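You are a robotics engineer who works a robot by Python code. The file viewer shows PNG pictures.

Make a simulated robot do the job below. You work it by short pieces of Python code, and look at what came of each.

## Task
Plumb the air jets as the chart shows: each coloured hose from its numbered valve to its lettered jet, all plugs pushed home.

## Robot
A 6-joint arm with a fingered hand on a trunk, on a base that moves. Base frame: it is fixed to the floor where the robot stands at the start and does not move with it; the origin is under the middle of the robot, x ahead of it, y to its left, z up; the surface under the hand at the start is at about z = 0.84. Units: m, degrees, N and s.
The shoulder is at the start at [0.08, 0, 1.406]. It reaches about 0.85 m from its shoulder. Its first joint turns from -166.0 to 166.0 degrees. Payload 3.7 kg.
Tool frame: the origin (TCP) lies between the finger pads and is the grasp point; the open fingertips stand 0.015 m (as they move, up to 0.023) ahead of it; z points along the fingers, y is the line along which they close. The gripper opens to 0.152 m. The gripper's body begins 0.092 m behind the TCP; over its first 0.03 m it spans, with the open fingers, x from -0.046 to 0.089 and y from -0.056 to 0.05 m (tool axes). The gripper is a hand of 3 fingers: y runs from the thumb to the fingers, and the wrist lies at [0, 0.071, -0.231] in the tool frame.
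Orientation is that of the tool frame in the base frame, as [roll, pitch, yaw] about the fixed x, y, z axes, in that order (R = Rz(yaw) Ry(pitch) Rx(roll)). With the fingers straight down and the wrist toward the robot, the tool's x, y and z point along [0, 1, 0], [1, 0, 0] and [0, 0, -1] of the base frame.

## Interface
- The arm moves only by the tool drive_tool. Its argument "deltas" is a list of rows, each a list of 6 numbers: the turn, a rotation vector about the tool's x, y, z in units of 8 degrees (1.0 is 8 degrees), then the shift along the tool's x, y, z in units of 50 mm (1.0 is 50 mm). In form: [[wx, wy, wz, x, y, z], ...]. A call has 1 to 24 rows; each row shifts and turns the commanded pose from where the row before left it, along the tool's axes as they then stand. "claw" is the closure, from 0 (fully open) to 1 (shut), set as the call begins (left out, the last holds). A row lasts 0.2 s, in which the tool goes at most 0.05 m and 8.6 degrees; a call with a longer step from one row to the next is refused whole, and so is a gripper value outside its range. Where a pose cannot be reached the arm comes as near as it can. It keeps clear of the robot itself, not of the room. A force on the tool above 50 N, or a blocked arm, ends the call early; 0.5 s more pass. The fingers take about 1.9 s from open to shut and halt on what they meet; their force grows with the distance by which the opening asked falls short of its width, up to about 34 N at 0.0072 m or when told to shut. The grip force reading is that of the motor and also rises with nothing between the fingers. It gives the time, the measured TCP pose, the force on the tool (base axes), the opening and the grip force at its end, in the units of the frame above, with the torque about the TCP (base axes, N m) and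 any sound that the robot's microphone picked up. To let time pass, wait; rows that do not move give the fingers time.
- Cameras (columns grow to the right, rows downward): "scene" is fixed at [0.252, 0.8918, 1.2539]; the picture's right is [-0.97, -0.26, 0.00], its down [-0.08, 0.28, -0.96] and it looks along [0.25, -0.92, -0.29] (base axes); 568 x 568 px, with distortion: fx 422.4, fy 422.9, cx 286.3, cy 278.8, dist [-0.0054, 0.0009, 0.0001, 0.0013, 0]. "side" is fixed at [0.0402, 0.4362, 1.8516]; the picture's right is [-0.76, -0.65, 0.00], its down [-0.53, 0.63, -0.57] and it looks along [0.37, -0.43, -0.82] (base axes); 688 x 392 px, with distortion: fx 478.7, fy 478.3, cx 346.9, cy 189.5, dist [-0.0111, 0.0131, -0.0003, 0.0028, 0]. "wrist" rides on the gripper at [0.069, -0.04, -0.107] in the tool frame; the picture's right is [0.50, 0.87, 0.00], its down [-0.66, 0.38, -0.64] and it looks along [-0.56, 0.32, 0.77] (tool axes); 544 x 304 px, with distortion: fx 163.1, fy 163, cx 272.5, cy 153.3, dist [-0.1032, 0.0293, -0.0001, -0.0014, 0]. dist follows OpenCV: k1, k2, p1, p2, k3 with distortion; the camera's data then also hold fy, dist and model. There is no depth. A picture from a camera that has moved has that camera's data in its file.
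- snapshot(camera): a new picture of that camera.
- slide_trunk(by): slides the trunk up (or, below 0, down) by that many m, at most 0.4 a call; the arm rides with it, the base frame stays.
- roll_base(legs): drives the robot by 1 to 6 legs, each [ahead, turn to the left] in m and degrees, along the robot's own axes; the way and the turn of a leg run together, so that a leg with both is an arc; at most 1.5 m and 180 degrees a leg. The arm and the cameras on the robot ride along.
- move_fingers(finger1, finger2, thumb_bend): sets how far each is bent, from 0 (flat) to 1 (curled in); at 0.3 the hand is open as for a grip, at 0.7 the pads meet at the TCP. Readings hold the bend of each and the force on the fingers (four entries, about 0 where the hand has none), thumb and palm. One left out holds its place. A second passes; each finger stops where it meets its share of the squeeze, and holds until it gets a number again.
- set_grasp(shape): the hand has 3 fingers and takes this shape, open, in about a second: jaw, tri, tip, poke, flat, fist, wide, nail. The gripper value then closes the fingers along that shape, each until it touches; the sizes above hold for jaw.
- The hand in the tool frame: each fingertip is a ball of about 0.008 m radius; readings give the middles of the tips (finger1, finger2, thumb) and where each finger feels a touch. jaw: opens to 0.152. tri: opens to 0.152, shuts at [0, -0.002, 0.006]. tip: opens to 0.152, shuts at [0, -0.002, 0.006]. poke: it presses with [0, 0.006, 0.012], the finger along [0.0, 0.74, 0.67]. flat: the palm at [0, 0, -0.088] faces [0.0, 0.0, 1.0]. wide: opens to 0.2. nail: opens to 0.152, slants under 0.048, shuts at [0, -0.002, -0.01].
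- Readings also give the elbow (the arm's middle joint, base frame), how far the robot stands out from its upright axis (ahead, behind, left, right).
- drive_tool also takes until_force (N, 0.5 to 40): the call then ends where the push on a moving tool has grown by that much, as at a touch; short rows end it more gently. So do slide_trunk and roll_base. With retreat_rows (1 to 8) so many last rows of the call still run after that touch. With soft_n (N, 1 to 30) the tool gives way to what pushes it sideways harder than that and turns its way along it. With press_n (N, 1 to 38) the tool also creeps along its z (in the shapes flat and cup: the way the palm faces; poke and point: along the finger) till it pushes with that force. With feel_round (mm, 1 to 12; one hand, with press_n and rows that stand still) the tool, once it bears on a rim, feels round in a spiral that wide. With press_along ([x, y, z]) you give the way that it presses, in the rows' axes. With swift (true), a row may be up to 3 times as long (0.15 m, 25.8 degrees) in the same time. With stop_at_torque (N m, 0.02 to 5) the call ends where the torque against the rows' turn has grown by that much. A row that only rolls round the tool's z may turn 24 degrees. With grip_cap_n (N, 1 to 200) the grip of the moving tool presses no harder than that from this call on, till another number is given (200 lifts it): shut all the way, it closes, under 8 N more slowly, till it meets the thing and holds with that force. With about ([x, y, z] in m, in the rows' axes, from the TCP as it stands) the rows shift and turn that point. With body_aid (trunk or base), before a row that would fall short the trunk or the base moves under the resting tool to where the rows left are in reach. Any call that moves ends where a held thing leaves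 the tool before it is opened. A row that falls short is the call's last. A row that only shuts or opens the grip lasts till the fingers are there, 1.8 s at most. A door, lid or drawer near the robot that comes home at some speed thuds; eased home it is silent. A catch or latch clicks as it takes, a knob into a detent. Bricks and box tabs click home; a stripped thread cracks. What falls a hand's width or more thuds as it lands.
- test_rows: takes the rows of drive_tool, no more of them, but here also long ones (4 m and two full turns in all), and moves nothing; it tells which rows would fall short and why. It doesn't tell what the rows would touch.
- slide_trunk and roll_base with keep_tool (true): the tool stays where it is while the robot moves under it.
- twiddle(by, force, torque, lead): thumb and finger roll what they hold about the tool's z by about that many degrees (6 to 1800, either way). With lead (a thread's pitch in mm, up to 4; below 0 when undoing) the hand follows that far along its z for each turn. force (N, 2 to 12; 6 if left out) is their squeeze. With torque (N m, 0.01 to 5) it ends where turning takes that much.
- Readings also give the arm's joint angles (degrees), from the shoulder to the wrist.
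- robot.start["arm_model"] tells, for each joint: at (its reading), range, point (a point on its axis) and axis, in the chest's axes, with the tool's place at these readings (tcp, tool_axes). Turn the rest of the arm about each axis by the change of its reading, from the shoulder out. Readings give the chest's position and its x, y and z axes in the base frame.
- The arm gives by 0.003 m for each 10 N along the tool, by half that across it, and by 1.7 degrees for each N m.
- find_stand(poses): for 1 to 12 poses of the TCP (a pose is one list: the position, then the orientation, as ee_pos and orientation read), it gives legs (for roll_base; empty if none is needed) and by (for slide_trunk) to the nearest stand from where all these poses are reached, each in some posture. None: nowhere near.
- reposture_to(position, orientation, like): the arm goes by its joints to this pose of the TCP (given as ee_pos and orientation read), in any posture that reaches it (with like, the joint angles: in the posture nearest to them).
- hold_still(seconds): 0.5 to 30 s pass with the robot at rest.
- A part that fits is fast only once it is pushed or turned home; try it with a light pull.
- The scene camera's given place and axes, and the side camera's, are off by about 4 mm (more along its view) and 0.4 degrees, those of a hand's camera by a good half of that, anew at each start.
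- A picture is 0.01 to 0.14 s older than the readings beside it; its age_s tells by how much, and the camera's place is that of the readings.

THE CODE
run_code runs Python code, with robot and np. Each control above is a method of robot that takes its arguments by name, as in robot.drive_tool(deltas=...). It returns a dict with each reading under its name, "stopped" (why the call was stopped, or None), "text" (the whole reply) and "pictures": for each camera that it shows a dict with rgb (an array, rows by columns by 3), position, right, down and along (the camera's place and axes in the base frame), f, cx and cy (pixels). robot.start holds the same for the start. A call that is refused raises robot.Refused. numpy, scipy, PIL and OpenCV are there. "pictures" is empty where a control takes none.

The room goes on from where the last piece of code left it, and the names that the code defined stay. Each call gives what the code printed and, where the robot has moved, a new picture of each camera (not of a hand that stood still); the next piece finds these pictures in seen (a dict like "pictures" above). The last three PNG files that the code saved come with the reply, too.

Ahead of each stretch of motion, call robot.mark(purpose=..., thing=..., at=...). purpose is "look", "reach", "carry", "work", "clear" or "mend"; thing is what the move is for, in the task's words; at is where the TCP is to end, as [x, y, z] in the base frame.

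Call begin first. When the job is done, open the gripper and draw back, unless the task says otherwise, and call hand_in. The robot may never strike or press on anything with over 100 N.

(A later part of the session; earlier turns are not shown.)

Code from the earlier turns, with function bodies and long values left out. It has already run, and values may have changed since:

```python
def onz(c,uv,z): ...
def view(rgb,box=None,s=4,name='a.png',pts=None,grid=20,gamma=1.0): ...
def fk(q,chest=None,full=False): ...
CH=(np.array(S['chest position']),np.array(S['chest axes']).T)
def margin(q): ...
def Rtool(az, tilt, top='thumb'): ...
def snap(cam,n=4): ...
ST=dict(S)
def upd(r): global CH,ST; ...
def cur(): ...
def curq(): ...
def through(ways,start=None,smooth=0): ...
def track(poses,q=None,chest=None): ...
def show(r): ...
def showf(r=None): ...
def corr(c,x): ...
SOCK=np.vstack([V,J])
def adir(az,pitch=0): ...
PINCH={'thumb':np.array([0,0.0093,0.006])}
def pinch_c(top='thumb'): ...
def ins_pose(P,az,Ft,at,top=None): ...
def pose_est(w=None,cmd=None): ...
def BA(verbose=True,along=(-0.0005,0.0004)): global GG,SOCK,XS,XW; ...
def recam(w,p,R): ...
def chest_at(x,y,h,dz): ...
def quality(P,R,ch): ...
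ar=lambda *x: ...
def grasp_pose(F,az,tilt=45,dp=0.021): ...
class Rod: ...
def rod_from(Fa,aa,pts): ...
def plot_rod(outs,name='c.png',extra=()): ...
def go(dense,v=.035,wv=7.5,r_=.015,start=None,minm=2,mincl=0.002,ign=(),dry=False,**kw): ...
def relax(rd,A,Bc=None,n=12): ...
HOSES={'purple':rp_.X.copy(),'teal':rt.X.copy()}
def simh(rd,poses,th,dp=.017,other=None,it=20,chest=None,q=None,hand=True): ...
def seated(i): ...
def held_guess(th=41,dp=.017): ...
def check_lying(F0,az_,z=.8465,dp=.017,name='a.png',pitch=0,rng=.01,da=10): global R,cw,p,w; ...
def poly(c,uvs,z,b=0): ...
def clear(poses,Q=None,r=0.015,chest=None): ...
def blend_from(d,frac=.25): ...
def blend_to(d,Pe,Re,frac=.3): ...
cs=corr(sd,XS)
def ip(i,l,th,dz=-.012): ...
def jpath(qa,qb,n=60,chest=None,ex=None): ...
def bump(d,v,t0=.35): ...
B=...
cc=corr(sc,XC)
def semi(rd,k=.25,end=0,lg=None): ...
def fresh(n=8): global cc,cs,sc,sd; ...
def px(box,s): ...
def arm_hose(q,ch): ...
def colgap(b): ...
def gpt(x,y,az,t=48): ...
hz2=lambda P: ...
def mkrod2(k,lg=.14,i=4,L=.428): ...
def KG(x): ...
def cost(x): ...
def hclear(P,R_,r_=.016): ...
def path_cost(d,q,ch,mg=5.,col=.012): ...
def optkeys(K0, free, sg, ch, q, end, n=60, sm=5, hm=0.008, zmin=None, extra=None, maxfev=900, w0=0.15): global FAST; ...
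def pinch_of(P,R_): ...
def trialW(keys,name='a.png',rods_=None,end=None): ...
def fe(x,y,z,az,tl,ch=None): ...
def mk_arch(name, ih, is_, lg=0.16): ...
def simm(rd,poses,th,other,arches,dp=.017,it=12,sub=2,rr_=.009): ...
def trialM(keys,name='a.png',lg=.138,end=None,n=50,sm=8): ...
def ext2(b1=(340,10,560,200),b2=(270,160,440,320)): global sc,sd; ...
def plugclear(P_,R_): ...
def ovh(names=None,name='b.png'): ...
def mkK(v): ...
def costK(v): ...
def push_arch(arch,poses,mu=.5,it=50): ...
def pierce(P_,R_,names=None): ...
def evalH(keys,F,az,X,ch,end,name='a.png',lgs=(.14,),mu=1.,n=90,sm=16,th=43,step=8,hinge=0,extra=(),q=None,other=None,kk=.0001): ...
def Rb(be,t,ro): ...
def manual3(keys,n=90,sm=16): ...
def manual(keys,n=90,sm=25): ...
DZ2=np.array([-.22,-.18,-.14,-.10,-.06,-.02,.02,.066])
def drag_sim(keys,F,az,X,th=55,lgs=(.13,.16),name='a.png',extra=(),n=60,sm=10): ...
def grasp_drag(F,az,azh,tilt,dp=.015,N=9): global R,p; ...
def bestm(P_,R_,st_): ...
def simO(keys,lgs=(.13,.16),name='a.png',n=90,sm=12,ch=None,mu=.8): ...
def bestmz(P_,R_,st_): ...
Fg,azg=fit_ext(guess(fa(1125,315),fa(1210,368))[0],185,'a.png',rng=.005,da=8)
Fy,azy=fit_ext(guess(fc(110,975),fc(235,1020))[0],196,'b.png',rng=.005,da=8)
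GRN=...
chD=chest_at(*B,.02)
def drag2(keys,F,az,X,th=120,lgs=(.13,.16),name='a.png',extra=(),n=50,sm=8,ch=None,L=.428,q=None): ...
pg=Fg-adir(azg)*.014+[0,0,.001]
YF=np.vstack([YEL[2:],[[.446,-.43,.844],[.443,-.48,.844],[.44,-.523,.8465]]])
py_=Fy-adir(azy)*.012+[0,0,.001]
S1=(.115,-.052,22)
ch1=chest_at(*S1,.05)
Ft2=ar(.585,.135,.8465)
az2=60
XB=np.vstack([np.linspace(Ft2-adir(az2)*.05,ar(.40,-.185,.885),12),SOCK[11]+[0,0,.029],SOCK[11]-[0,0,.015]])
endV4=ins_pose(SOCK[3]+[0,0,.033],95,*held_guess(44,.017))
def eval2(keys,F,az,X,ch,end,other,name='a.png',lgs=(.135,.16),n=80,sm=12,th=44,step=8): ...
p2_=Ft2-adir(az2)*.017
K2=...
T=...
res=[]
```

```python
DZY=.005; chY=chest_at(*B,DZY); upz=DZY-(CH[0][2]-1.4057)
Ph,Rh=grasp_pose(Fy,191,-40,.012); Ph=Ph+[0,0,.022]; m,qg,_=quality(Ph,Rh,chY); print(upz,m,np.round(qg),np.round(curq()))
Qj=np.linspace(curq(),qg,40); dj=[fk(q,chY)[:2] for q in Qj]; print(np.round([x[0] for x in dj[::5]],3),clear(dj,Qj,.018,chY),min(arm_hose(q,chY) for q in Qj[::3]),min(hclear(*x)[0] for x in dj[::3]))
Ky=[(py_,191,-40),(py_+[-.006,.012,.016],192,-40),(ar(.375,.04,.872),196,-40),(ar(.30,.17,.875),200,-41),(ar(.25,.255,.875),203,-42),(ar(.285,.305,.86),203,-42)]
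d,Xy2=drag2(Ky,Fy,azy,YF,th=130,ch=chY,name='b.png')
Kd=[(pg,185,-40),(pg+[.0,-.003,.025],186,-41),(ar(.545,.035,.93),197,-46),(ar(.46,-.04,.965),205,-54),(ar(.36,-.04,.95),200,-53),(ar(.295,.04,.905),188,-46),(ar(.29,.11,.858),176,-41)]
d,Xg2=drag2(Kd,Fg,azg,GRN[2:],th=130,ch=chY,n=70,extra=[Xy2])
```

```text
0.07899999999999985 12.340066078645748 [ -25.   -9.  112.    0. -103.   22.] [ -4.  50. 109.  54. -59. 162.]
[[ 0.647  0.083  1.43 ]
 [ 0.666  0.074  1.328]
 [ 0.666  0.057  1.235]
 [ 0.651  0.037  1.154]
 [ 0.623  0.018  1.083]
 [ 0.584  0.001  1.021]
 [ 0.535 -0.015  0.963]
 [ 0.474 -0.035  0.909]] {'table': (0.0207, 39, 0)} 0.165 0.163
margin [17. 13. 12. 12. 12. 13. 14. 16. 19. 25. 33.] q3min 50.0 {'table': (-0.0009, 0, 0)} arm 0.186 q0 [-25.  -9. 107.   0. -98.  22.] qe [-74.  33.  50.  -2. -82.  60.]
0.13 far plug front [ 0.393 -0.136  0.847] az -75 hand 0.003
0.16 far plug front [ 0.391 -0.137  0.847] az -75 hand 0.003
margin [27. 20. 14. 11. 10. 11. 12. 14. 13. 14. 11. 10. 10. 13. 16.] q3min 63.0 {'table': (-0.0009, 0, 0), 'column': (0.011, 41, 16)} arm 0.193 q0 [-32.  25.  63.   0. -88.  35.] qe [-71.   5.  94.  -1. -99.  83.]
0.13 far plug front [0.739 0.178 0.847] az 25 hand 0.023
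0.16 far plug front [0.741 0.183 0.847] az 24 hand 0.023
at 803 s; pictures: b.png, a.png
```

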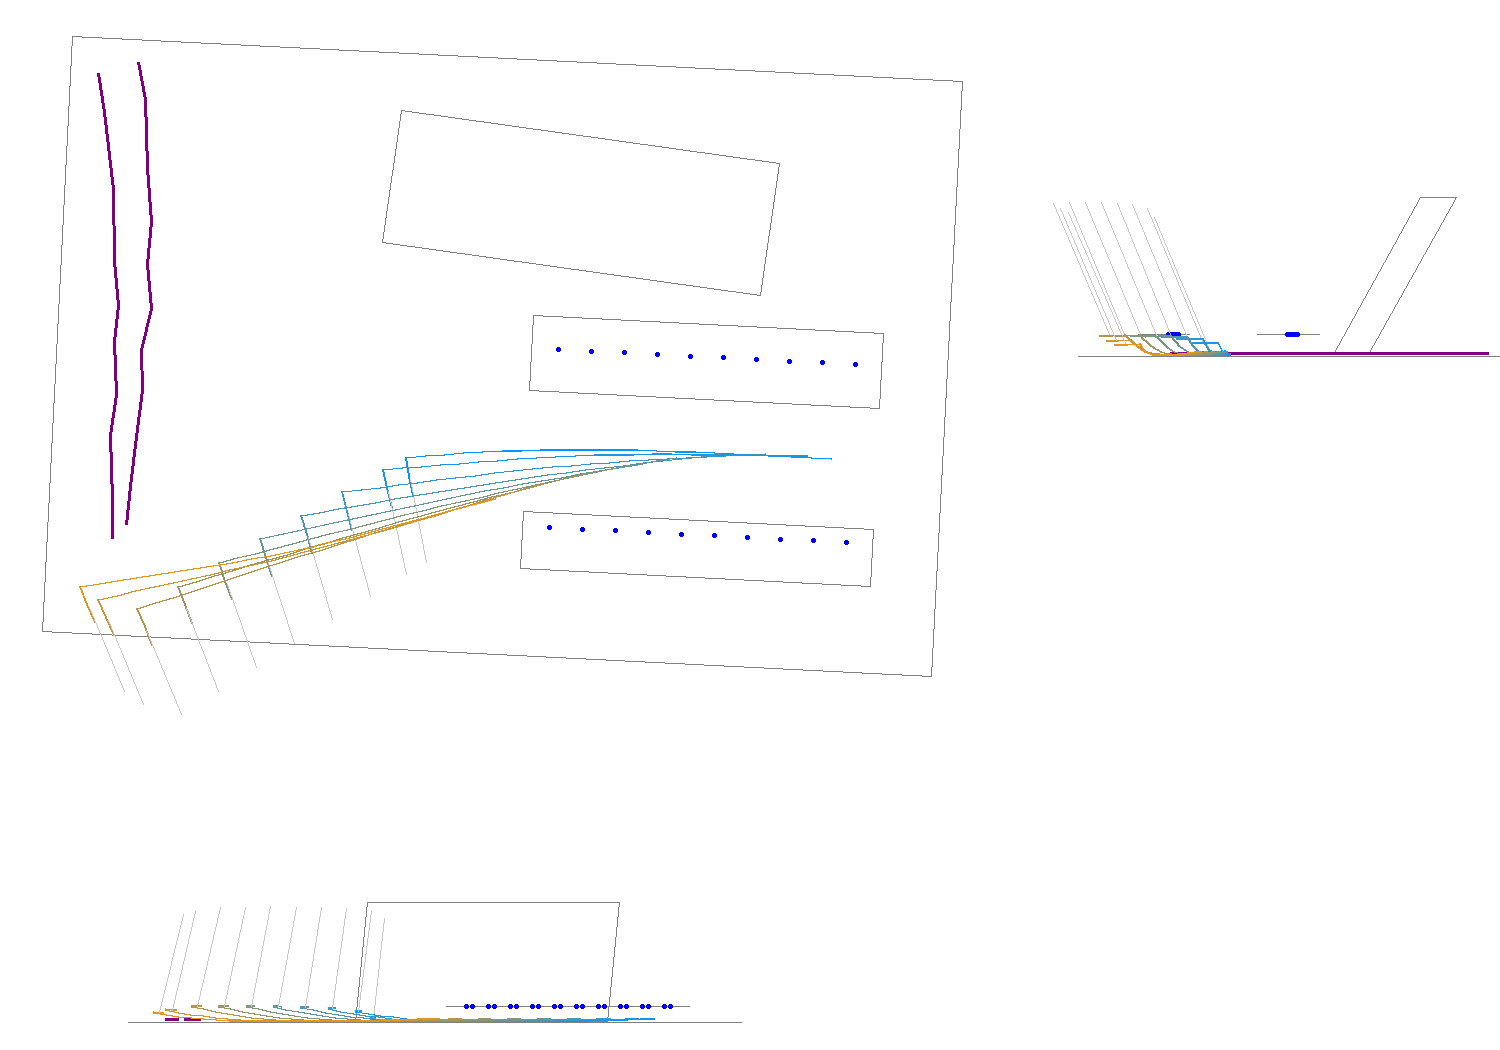

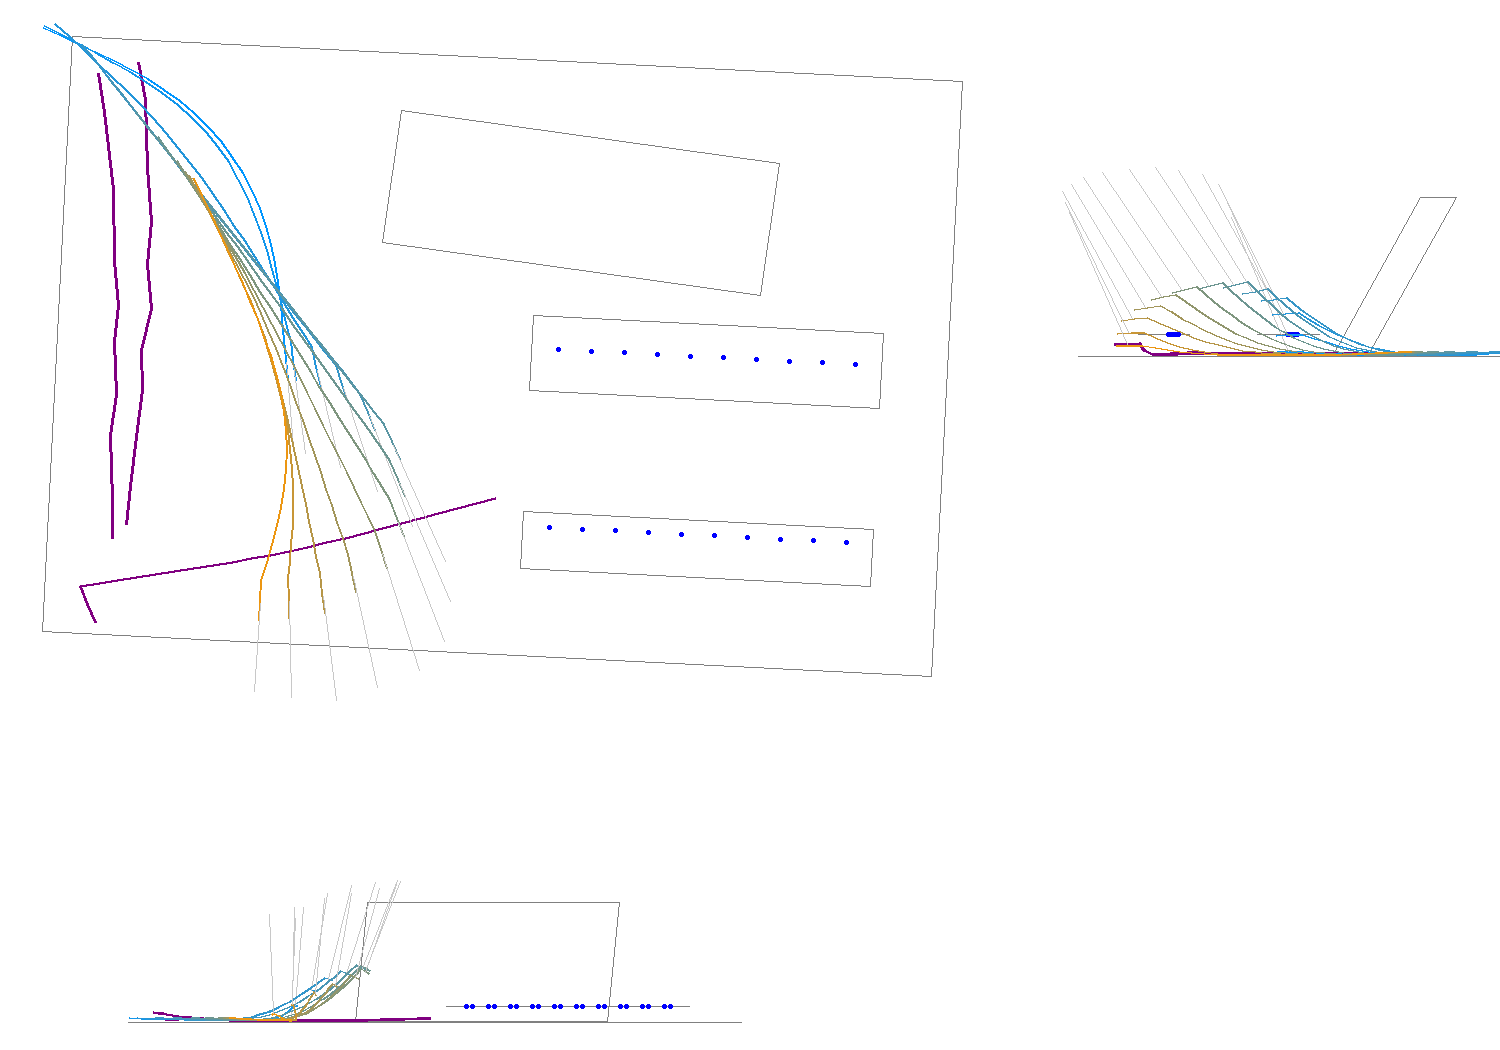

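```python
robot.mark(purpose='reach',thing='left plug of the yellow hose',at=[float(v) for v in Ph])
r=upd(robot.move_fingers(finger1=.645,finger2=.645)); r=upd(robot.slide_trunk(by=upz)); show(r)
m,qg,_=quality(Ph,Rh,CH); d=blend_to(blend_from(bump(jpath(curq(),qg,60),(-.05,0,.03),.65),.2),Ph,Rh,.2)
r=go(d,v=.045,wv=8,r_=.018); showf()
if r is not None: Fy,azy=check_lying(Fy,azy,rng=.005,da=5)
```

```text
t 805.8 stop None pos [0.6467, 0.0834, 1.4302] rpy [-112.3, -0.3, -31.5] F [0.2, -0.1, -0.4] w 0.038 ff 0.0 q [-4.1, 50.3, 0.0, 108.8, 53.9, -58.8, 162.0] chest [0.0408, -0.2164, 1.4108]
rows 23 margin 12.4 step 7.2 q3min 109 {'table': (0.0207, 22, 4)} qend [ -25.   -9.  112.    0. -103.   22.]
t 810.9 stop None pos [0.4168, -0.0564, 0.8697] rpy [139.9, 0.3, 101.2] F [-0.5, -0.8, 0.0] w 0.0381 ff 0.0 q [-24.9, -9.2, 0.0, 112.0, -0.2, -102.8, 21.5] chest [0.0407, -0.2165, 1.4108]
bend [0.64, 0.64, 1.0] forces [0.1, 0.1, 0.0, 0.0, 0.0, 0.0] tips [[0.0167, 0.0095, 0.0069], [-0.0174, 0.01, 0.0062], [0.0006, 0.0285, -0.0397]] {}
plug [ 0.4151 -0.0516  0.8465] az 191.0 score 0.67 | hand az -168.5; tips behind front 12.3, side 4.8, above axis 24.7 mm
at 811 s; pictures: scene, wrist, side, a.png
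```

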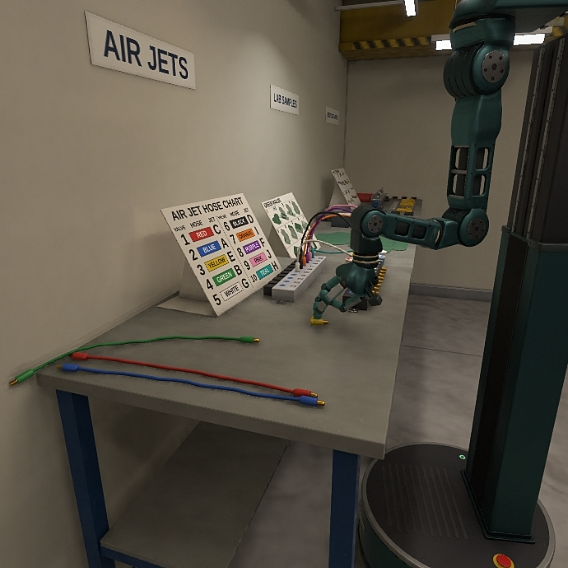

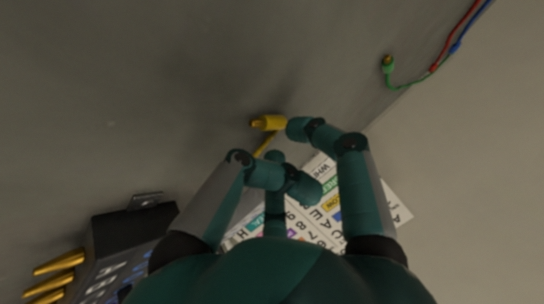

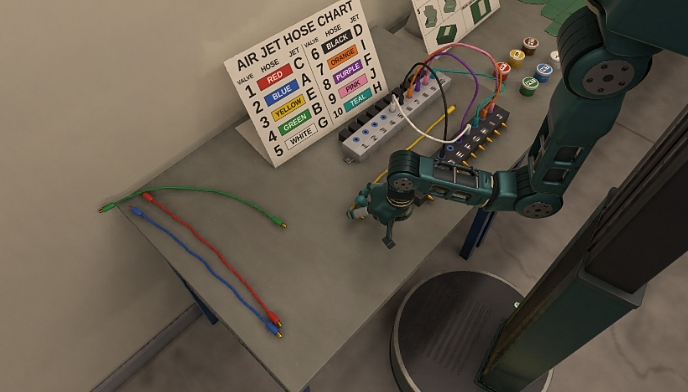

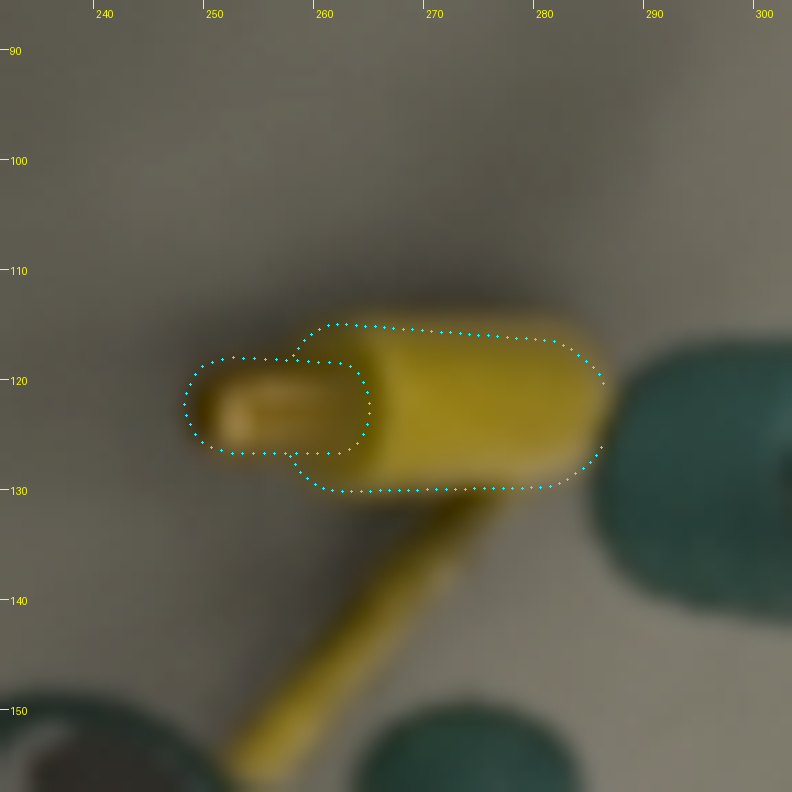

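```python
r=grasp_drag(Fy,azy,191,-40,dp=.013,N=6)
```

```text
rows 2 margin 14.2 step 2.3 q3min 107 {'table': (0.0018, 1, 0)} qend [-26.  -9. 108.   0. -99.  23.]
t 812.1 stop None pos [0.4193, -0.0498, 0.8517] rpy [140.0, -0.4, 100.6] F [0.1, -1.2, -0.7] w 0.0382 ff 0.1 q [-25.7, -8.7, 0.0, 107.4, 0.3, -98.4, 23.1] chest [0.0408, -0.2164, 1.4108]
t 813.5 stop None pos [0.4192, -0.0493, 0.8487] rpy [139.6, -0.1, 100.4] F [0.2, -0.7, 6.4] w 0.0382 ff 4.2 q [-25.7, -8.6, 0.0, 106.6, 0.0, -97.6, 23.0] chest [0.0402, -0.2163, 1.411]
bend [0.63, 0.64, 1.0] forces [0.4, 6.8, 0.1, 0.0, 0.0, 0.0] tips [[0.0182, 0.0104, 0.0061], [-0.0174, 0.01, 0.0062], [0.0006, 0.0285, -0.0397]] {'touch': [[0.0192, 0.0062, 0.0162], [-0.0194, 0.0055, 0.0158], None]}
plug [ 0.4146 -0.0507  0.8465] az 192.2 score 0.49 | hand az -169.6; tips behind front 16.4, side 0.0, above axis 4.1 mm
bend [0.71, 0.65, 1.0] forces [13.9, 14.6, 0.0, 0.0, 0.1, 0.0] tips [[0.0067, 0.0039, 0.0005], [-0.0164, 0.0092, 0.0062], [0.0001, 0.0289, -0.0418]] {'touch': [[0.0019, 0.0054, 0.0078], [-0.0126, 0.0071, 0.008], None]}
at 815 s; pictures: scene, wrist, side, b.png
```

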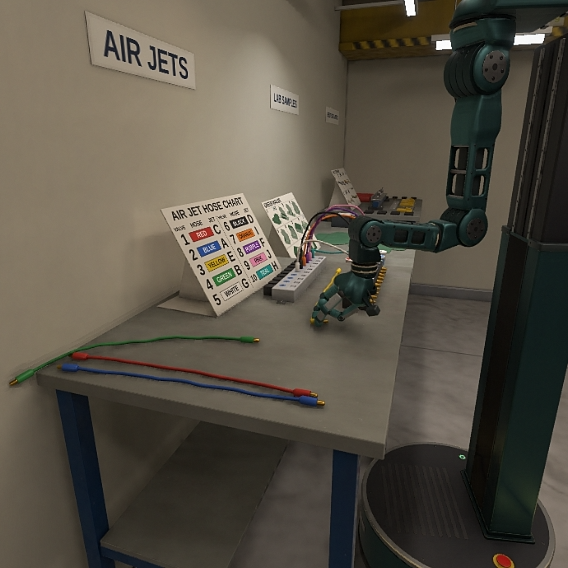

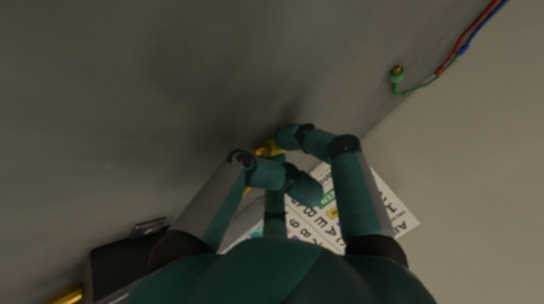

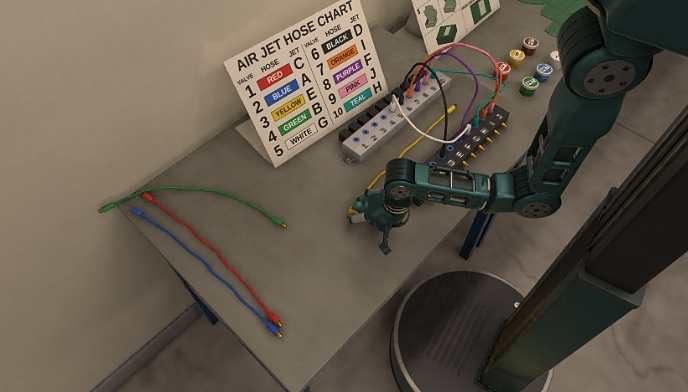

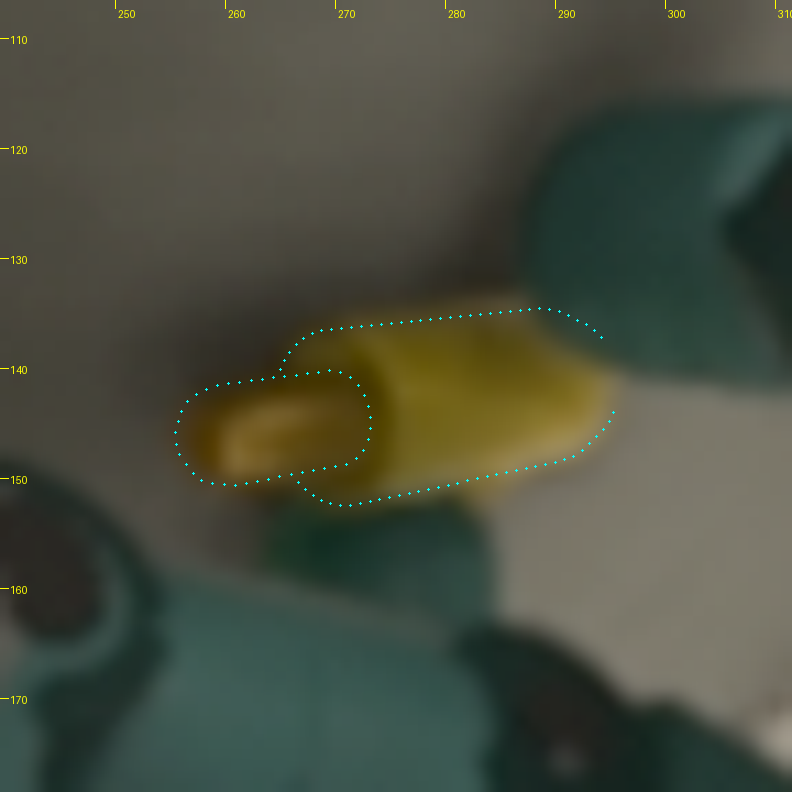

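```python
p,R=cur(); py_=pinch_of(p,R)
Ky=[(py_,190.4,-40.3),(py_+[-.005,.010,.016],192,-40),(ar(.375,.04,.872),194,-40),(ar(.30,.17,.875),197,-41),(ar(.252,.25,.875),200,-42),(ar(.283,.292,.866),202,-42)]
d=blend_from(manual(Ky,n=60,sm=10),.1)
robot.mark(purpose='carry',thing='yellow hose, drawn out from under the plugged hoses',at=[float(v) for v in d[-1][0]])
r=go(d,v=.026,wv=6,ign=('table',)); showf()
fresh(4); view(cs['rgb'],(250,140,450,370),s=5,name='a.png')
```

```text
rows 17 margin 11.7 step 8.1 q3min 57 {'table': (0.0072, 0, 4)} qend [-75.  30.  58.  -2. -87.  61.]
t 816.2 stop stopped in row 5: the held thing left the tool; the commanded pose is now the measured one pos [0.3916, -0.0086, 0.867] rpy [140.3, 0.1, 102.8] F [0.1, -0.2, -0.2] w 0.0306 ff 0.1 q [-36.5, -7.5, 0.0, 109.8, 0.0, -102.5, 31.7] chest [0.0407, -0.2184, 1.4108]
bend [0.83, 0.73, 1.0] forces [0.1, 0.0, 0.0, 0.0, 0.0, 0.0] tips [[-0.0114, -0.0055, -0.0135], [-0.004, 0.0028, -0.0008], [-0.0001, 0.0294, -0.0397]] {}
at 817 s; pictures: scene, wrist, side, a.png
```

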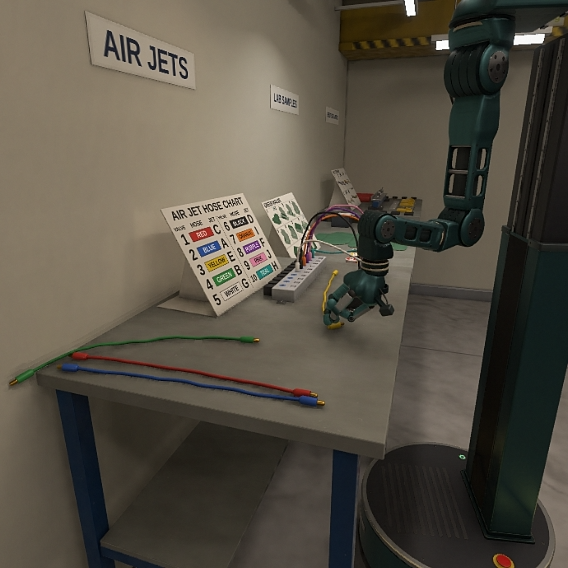

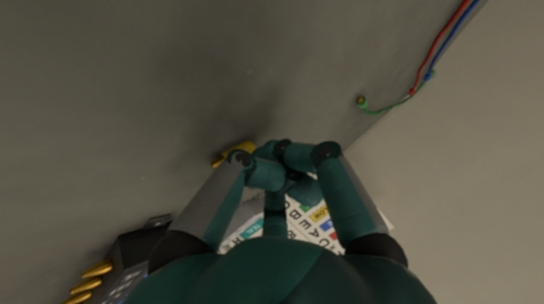

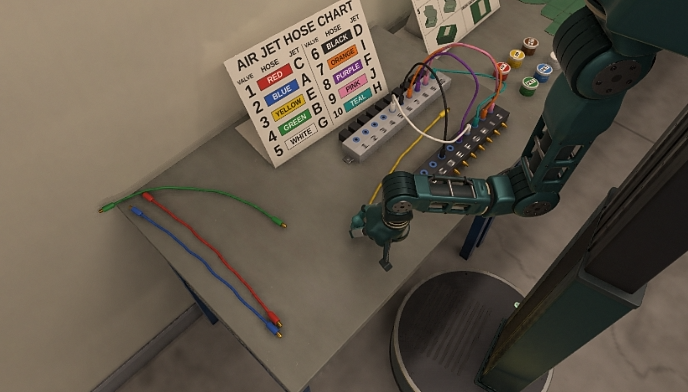

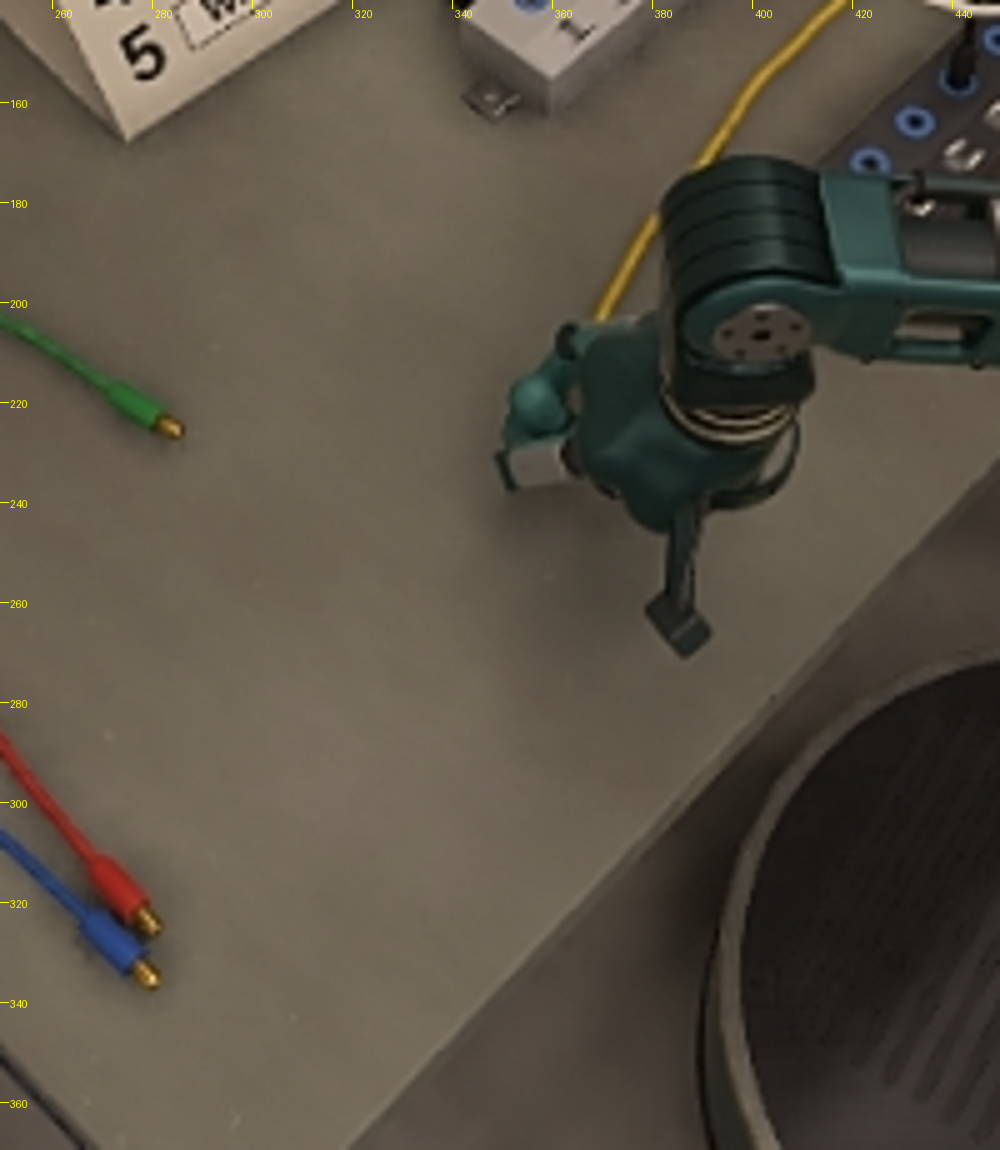

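```python
robot.mark(purpose='mend',thing='left plug of the yellow hose, gripped anew',at=[.385,-.02,.85])
r=upd(robot.move_fingers(finger1=.645,finger2=.645)); showf()
w=snap('wrist',6); view(w['rgb'],(190,100,330,210),s=9,name='b.png',grid=10,gamma=.6)
fresh(6); view(cc['rgb'],(310,295,370,340),s=18,name='c.png',grid=10,gamma=.7)
```

```text
bend [0.64, 0.64, 1.0] forces [0.0, 0.0, 0.0, 0.0, 0.1, 0.0] tips [[0.0171, 0.0093, 0.006], [-0.0169, 0.01, 0.0058], [-0.0001, 0.0294, -0.0397]] {}
at 818 s; pictures: scene, wrist, side, b.png, c.png
```

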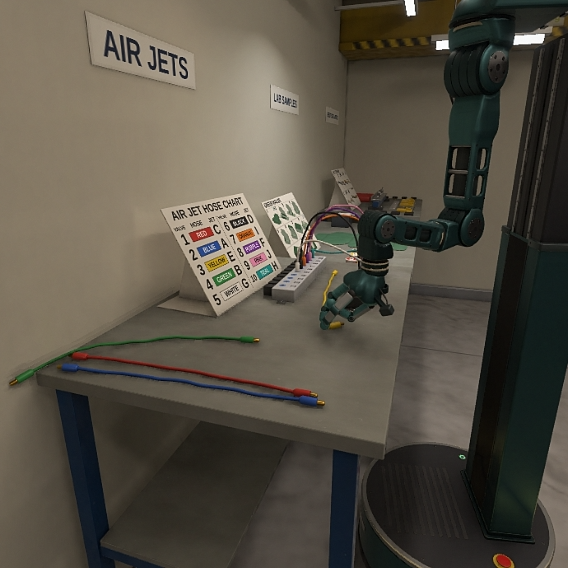

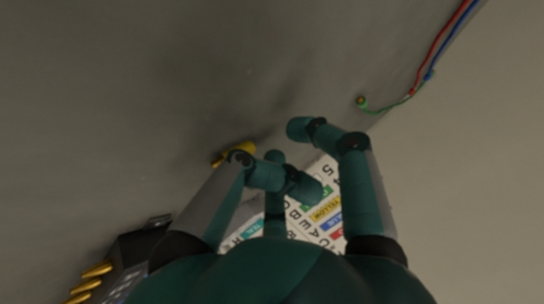

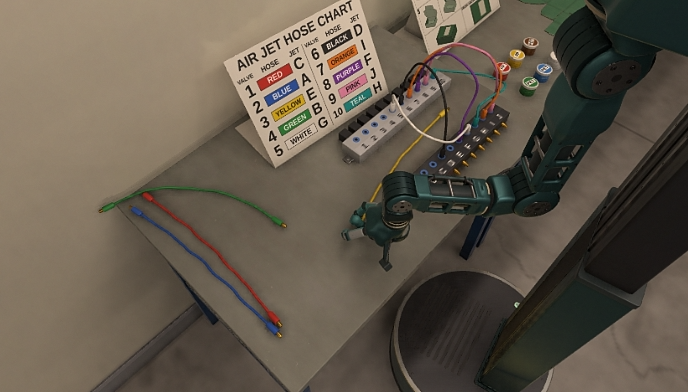

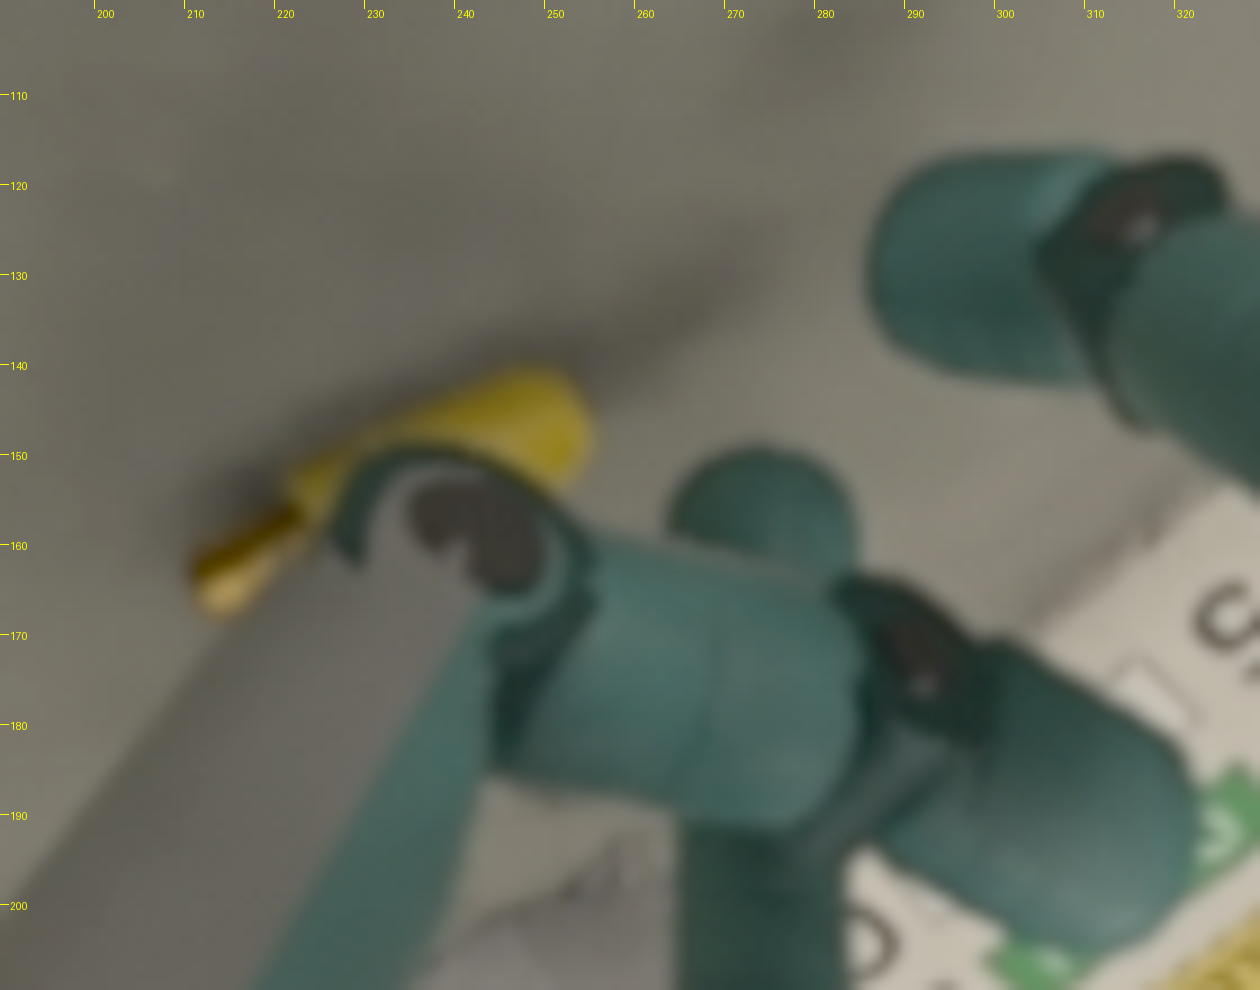

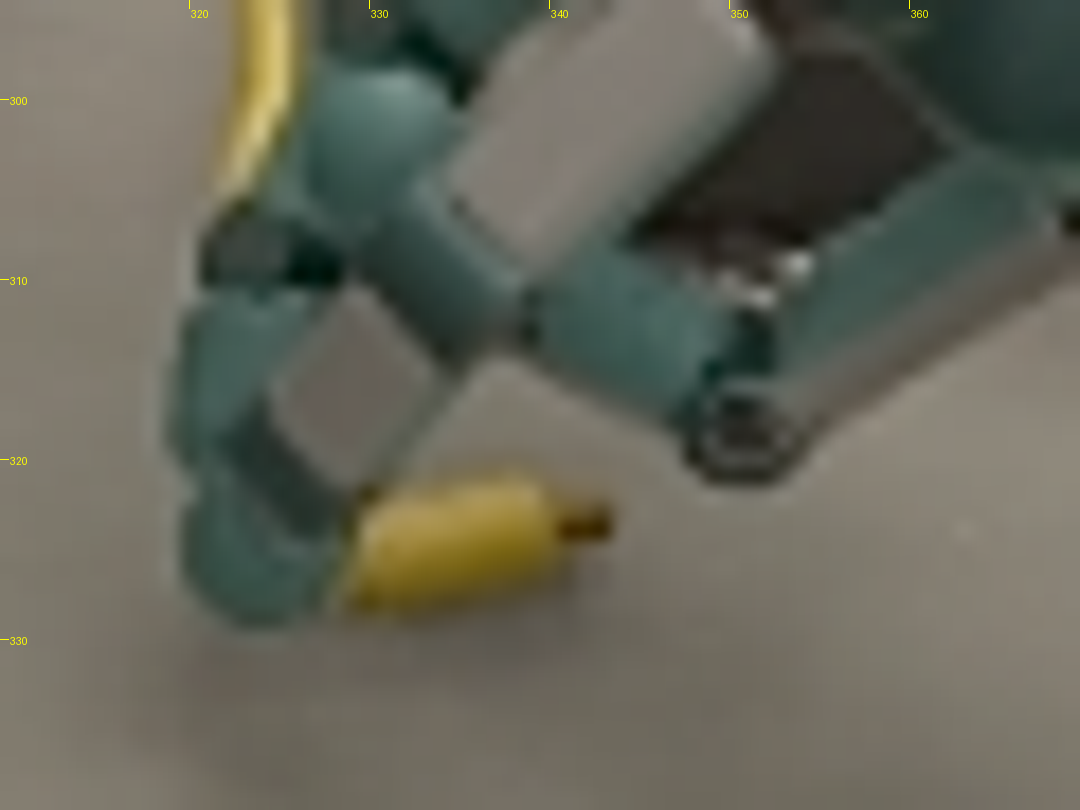

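```python
p,R=pose_est(w); cw=corr(recam(w,p,R),XW); f_=px((190,100),9)
a_=onz(cw,f_(560,420),.8465); b_=onz(cw,f_(205,595),.8465); print(a_,b_,np.degrees(np.arctan2(*(b_-a_)[1::-1])))
az_=np.degrees(np.arctan2(*(b_-a_)[1::-1]))%360
Fy,azy=check_lying(b_-adir(az_)*.0135,az_,rng=.004,da=8)
fs=px((250,140),5); Yp=poly(cs,[fs(*u) for u in [(600,318),(657,215),(703,165),(760,80),(835,5)]],.843); print(np.round(Yp,3)); hinge=Fy-adir(azy)*.029; print(hinge,np.degrees(np.arctan2(*(Yp[0]-hinge)[1::-1])))
```

```text
[ 0.3956 -0.0294  0.8465] [ 0.3671 -0.0567  0.8465] -136.23284400533802
plug [ 0.3754 -0.0471  0.8465] az 223.9 score 0.47 | hand az -167.1; tips behind front 47.7, side -11.5, above axis 21.7 mm
[[ 0.42  -0.104  0.843]
 [ 0.437 -0.172  0.843]
 [ 0.438 -0.213  0.843]
 [ 0.45  -0.277  0.843]
 [ 0.45  -0.346  0.843]]
[ 0.3963 -0.027   0.8465] -73.08882850849042
at 818 s; pictures: a.png
```

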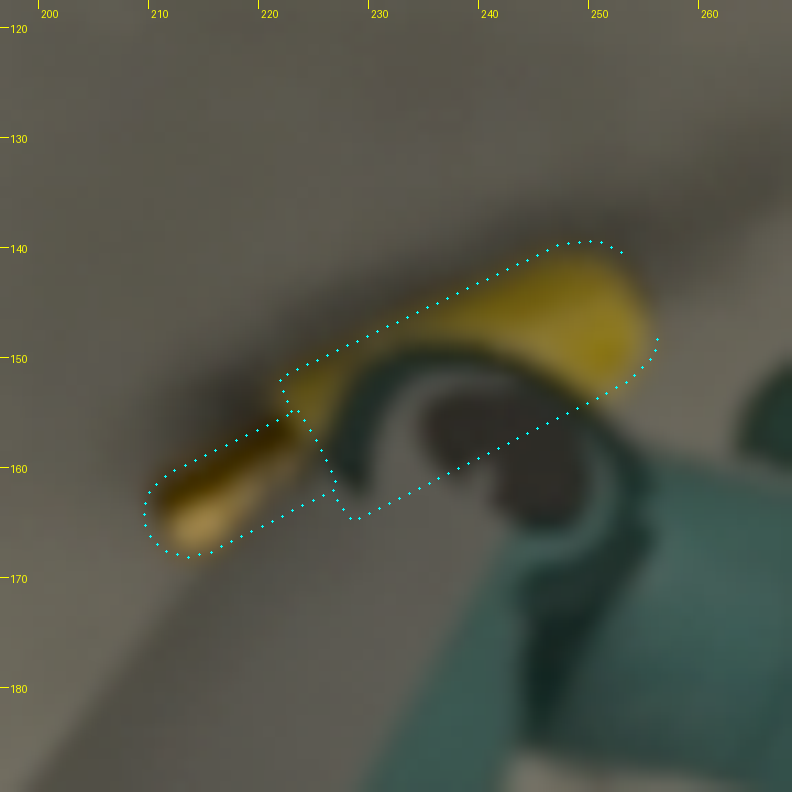

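```python
def grasp_rev(F,az,tilt=-40,dp=.012,zt=.8512):
    global p,R
    Pg,Rg=grasp_pose(F,az,tilt,dp); Pg[2]=zt; P0,R0=cur(); off=P0-p
    d=through([(Pg+[0,0,.016],Rg),(Pg,Rg)],start=(p,R),smooth=3)
    r=go(d,.012,7,start=(p,R),ign=('table',),until_force=3)
    if r is None: return None
    showf(); F2,az2=check_lying(F,az,name='b.png',rng=.002,da=3); pc_=p+R@pinch_c(); dp_=(F2-pc_)@adir(az2); side=(pc_-F2)@np.cross([0,0,1],adir(az2))
    if not(.007<dp_<.0205) or abs(side)>.002 or max(ST['finger forces'][:2])>1.: print('NOT PINCHED'); return None
    r=upd(robot.move_fingers(finger1=1,finger2=1)); showf(); w_=snap('wrist',4); view(w_['rgb'],(235,105,325,185),s=10,name='a.png',grid=10,gamma=.6); return r
r=grasp_rev(Fy,azy,dp=.008)
```

```text
rows 7 margin 12.8 step 10.8 q3min 110 {'table': (0.0017, 6, 0), 'jet': (0.0566, 6, 12), 'column': (0.035, 6, 16)} qend [-18. -15. 113.   0. -98. -18.]
t 821.0 stop None pos [0.3737, -0.05, 0.8512] rpy [140.2, 0.0, 133.8] F [0.7, -0.1, -0.3] w 0.0376 ff 0.1 q [-17.9, -15.3, 0.0, 113.1, 0.0, -97.8, -17.9] chest [0.0396, -0.2173, 1.4116]
bend [0.64, 0.64, 1.0] forces [0.1, 0.1, 0.1, 0.0, 0.0, 0.0] tips [[0.0171, 0.0093, 0.006], [-0.0169, 0.01, 0.0058], [0.0003, 0.0294, -0.0386]] {}
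plug [ 0.3755 -0.0484  0.8465] az 217.9 score 0.55 | hand az -136.2; tips behind front 8.7, side -1.1, above axis 6.7 mm
bend [0.69, 0.68, 1.0] forces [13.8, 14.5, 0.1, 0.0, 0.0, 0.0] tips [[0.011, 0.0071, 0.0042], [-0.0107, 0.007, 0.0039], [-0.0001, 0.0295, -0.0416]] {'touch': [[0.007, 0.0072, 0.0091], [-0.006, 0.0074, 0.0083], None]}
at 822 s; pictures: scene, wrist, side, b.png, a.png
```

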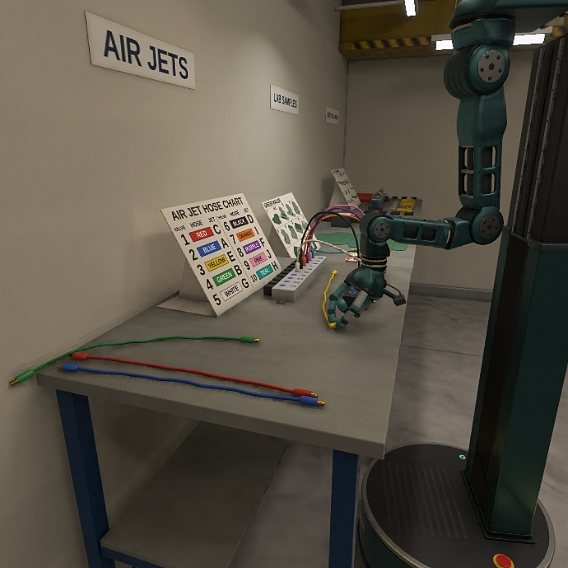

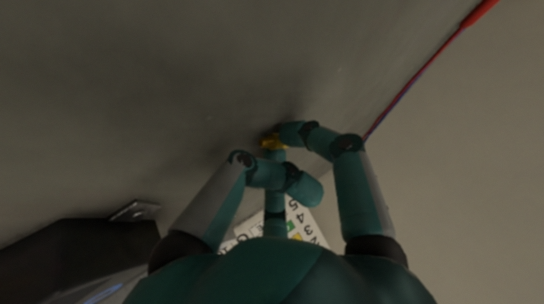

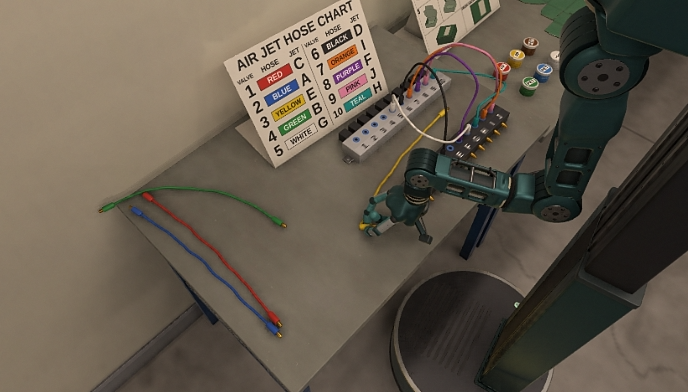

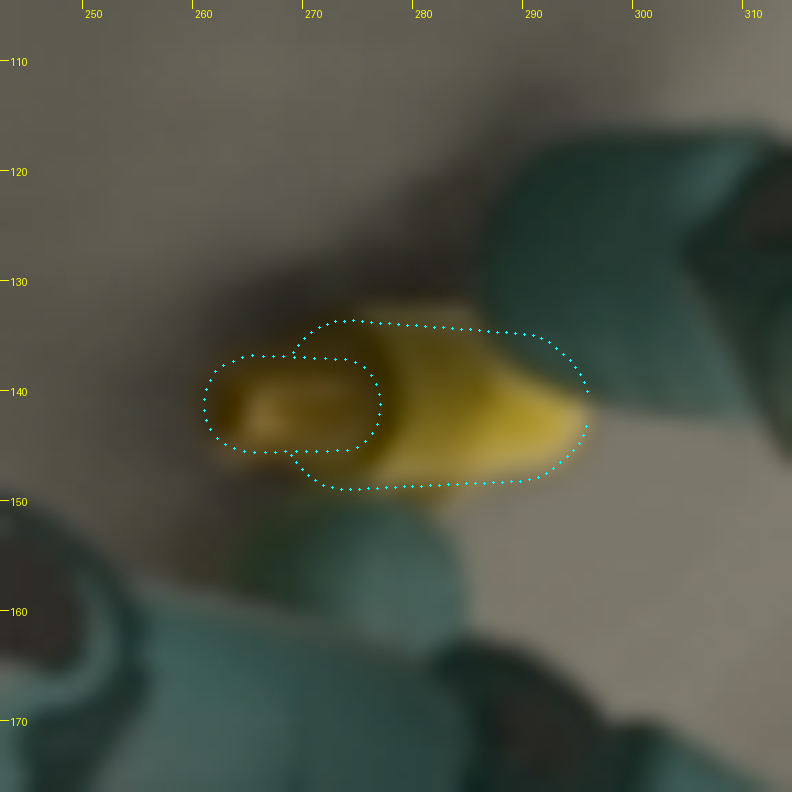

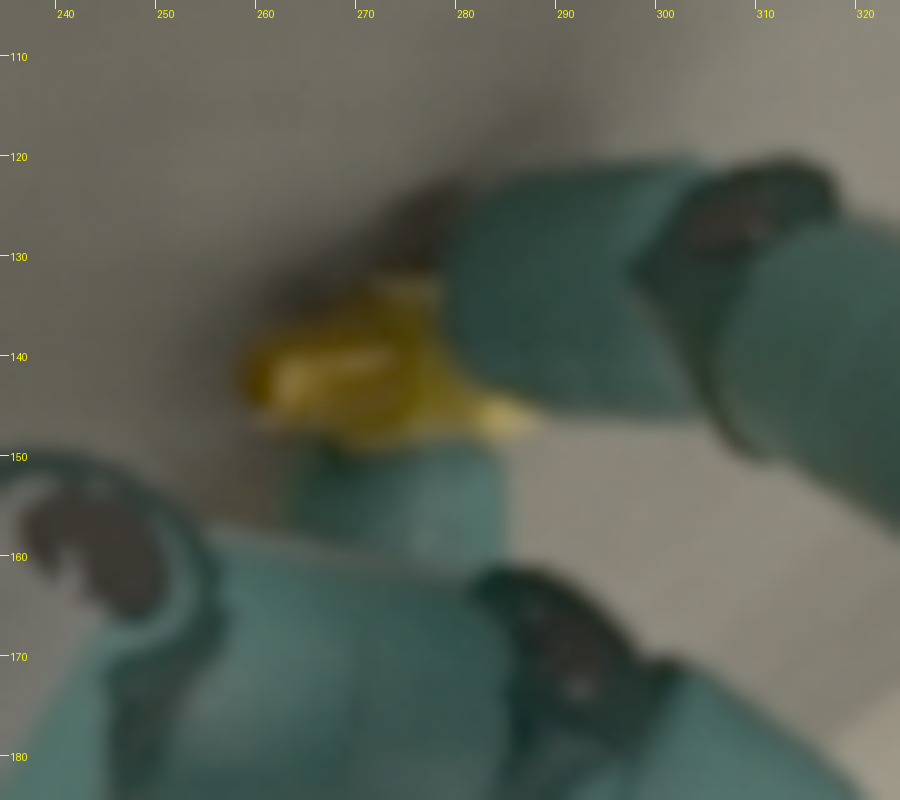

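```python
p,R=cur(); py_=pinch_of(p,R)
Ky=[(py_,223.8,-39.8),(py_+[-.006,.016,.005],221,-40),(ar(.345,.05,.857),210,-40),(ar(.29,.17,.858),204,-41),(ar(.252,.245,.858),203,-42),(ar(.28,.285,.857),204,-42)]
d=blend_from(manual(Ky,n=60,sm=10),.1)
robot.mark(purpose='carry',thing='yellow hose, drawn out from under the plugged hoses',at=[float(v) for v in d[-1][0]])
r=go(d,v=.026,wv=6,ign=('table',)); showf()
fresh(4); view(cs['rgb'],(250,140,450,370),s=5,name='a.png')
```

```text
rows 16 margin 15.1 step 11.3 q3min 58 {'table': (0.0044, 0, 0), 'column': (0.037, 0, 16)} qend [-75.  28.  59.  -2. -86.  59.]
t 825.8 stop None pos [0.2699, 0.2827, 0.8579] rpy [137.8, -0.3, 114.2] F [-0.1, 0.0, -0.2] w 0.0365 ff 13.5 q [-74.8, 27.5, 0.0, 59.3, -1.8, -85.5, 58.8] chest [0.0395, -0.2173, 1.4116]
bend [0.69, 0.69, 1.0] forces [13.6, 13.8, 0.1, 0.0, 0.0, 0.0] tips [[0.0104, 0.0065, 0.0041], [-0.0106, 0.0058, 0.0048], [-0.0001, 0.0295, -0.0416]] {'touch': [[0.0073, 0.008, 0.0098], [-0.0058, 0.0078, 0.0096], None]}
at 826 s; pictures: scene, wrist, side, a.png
```

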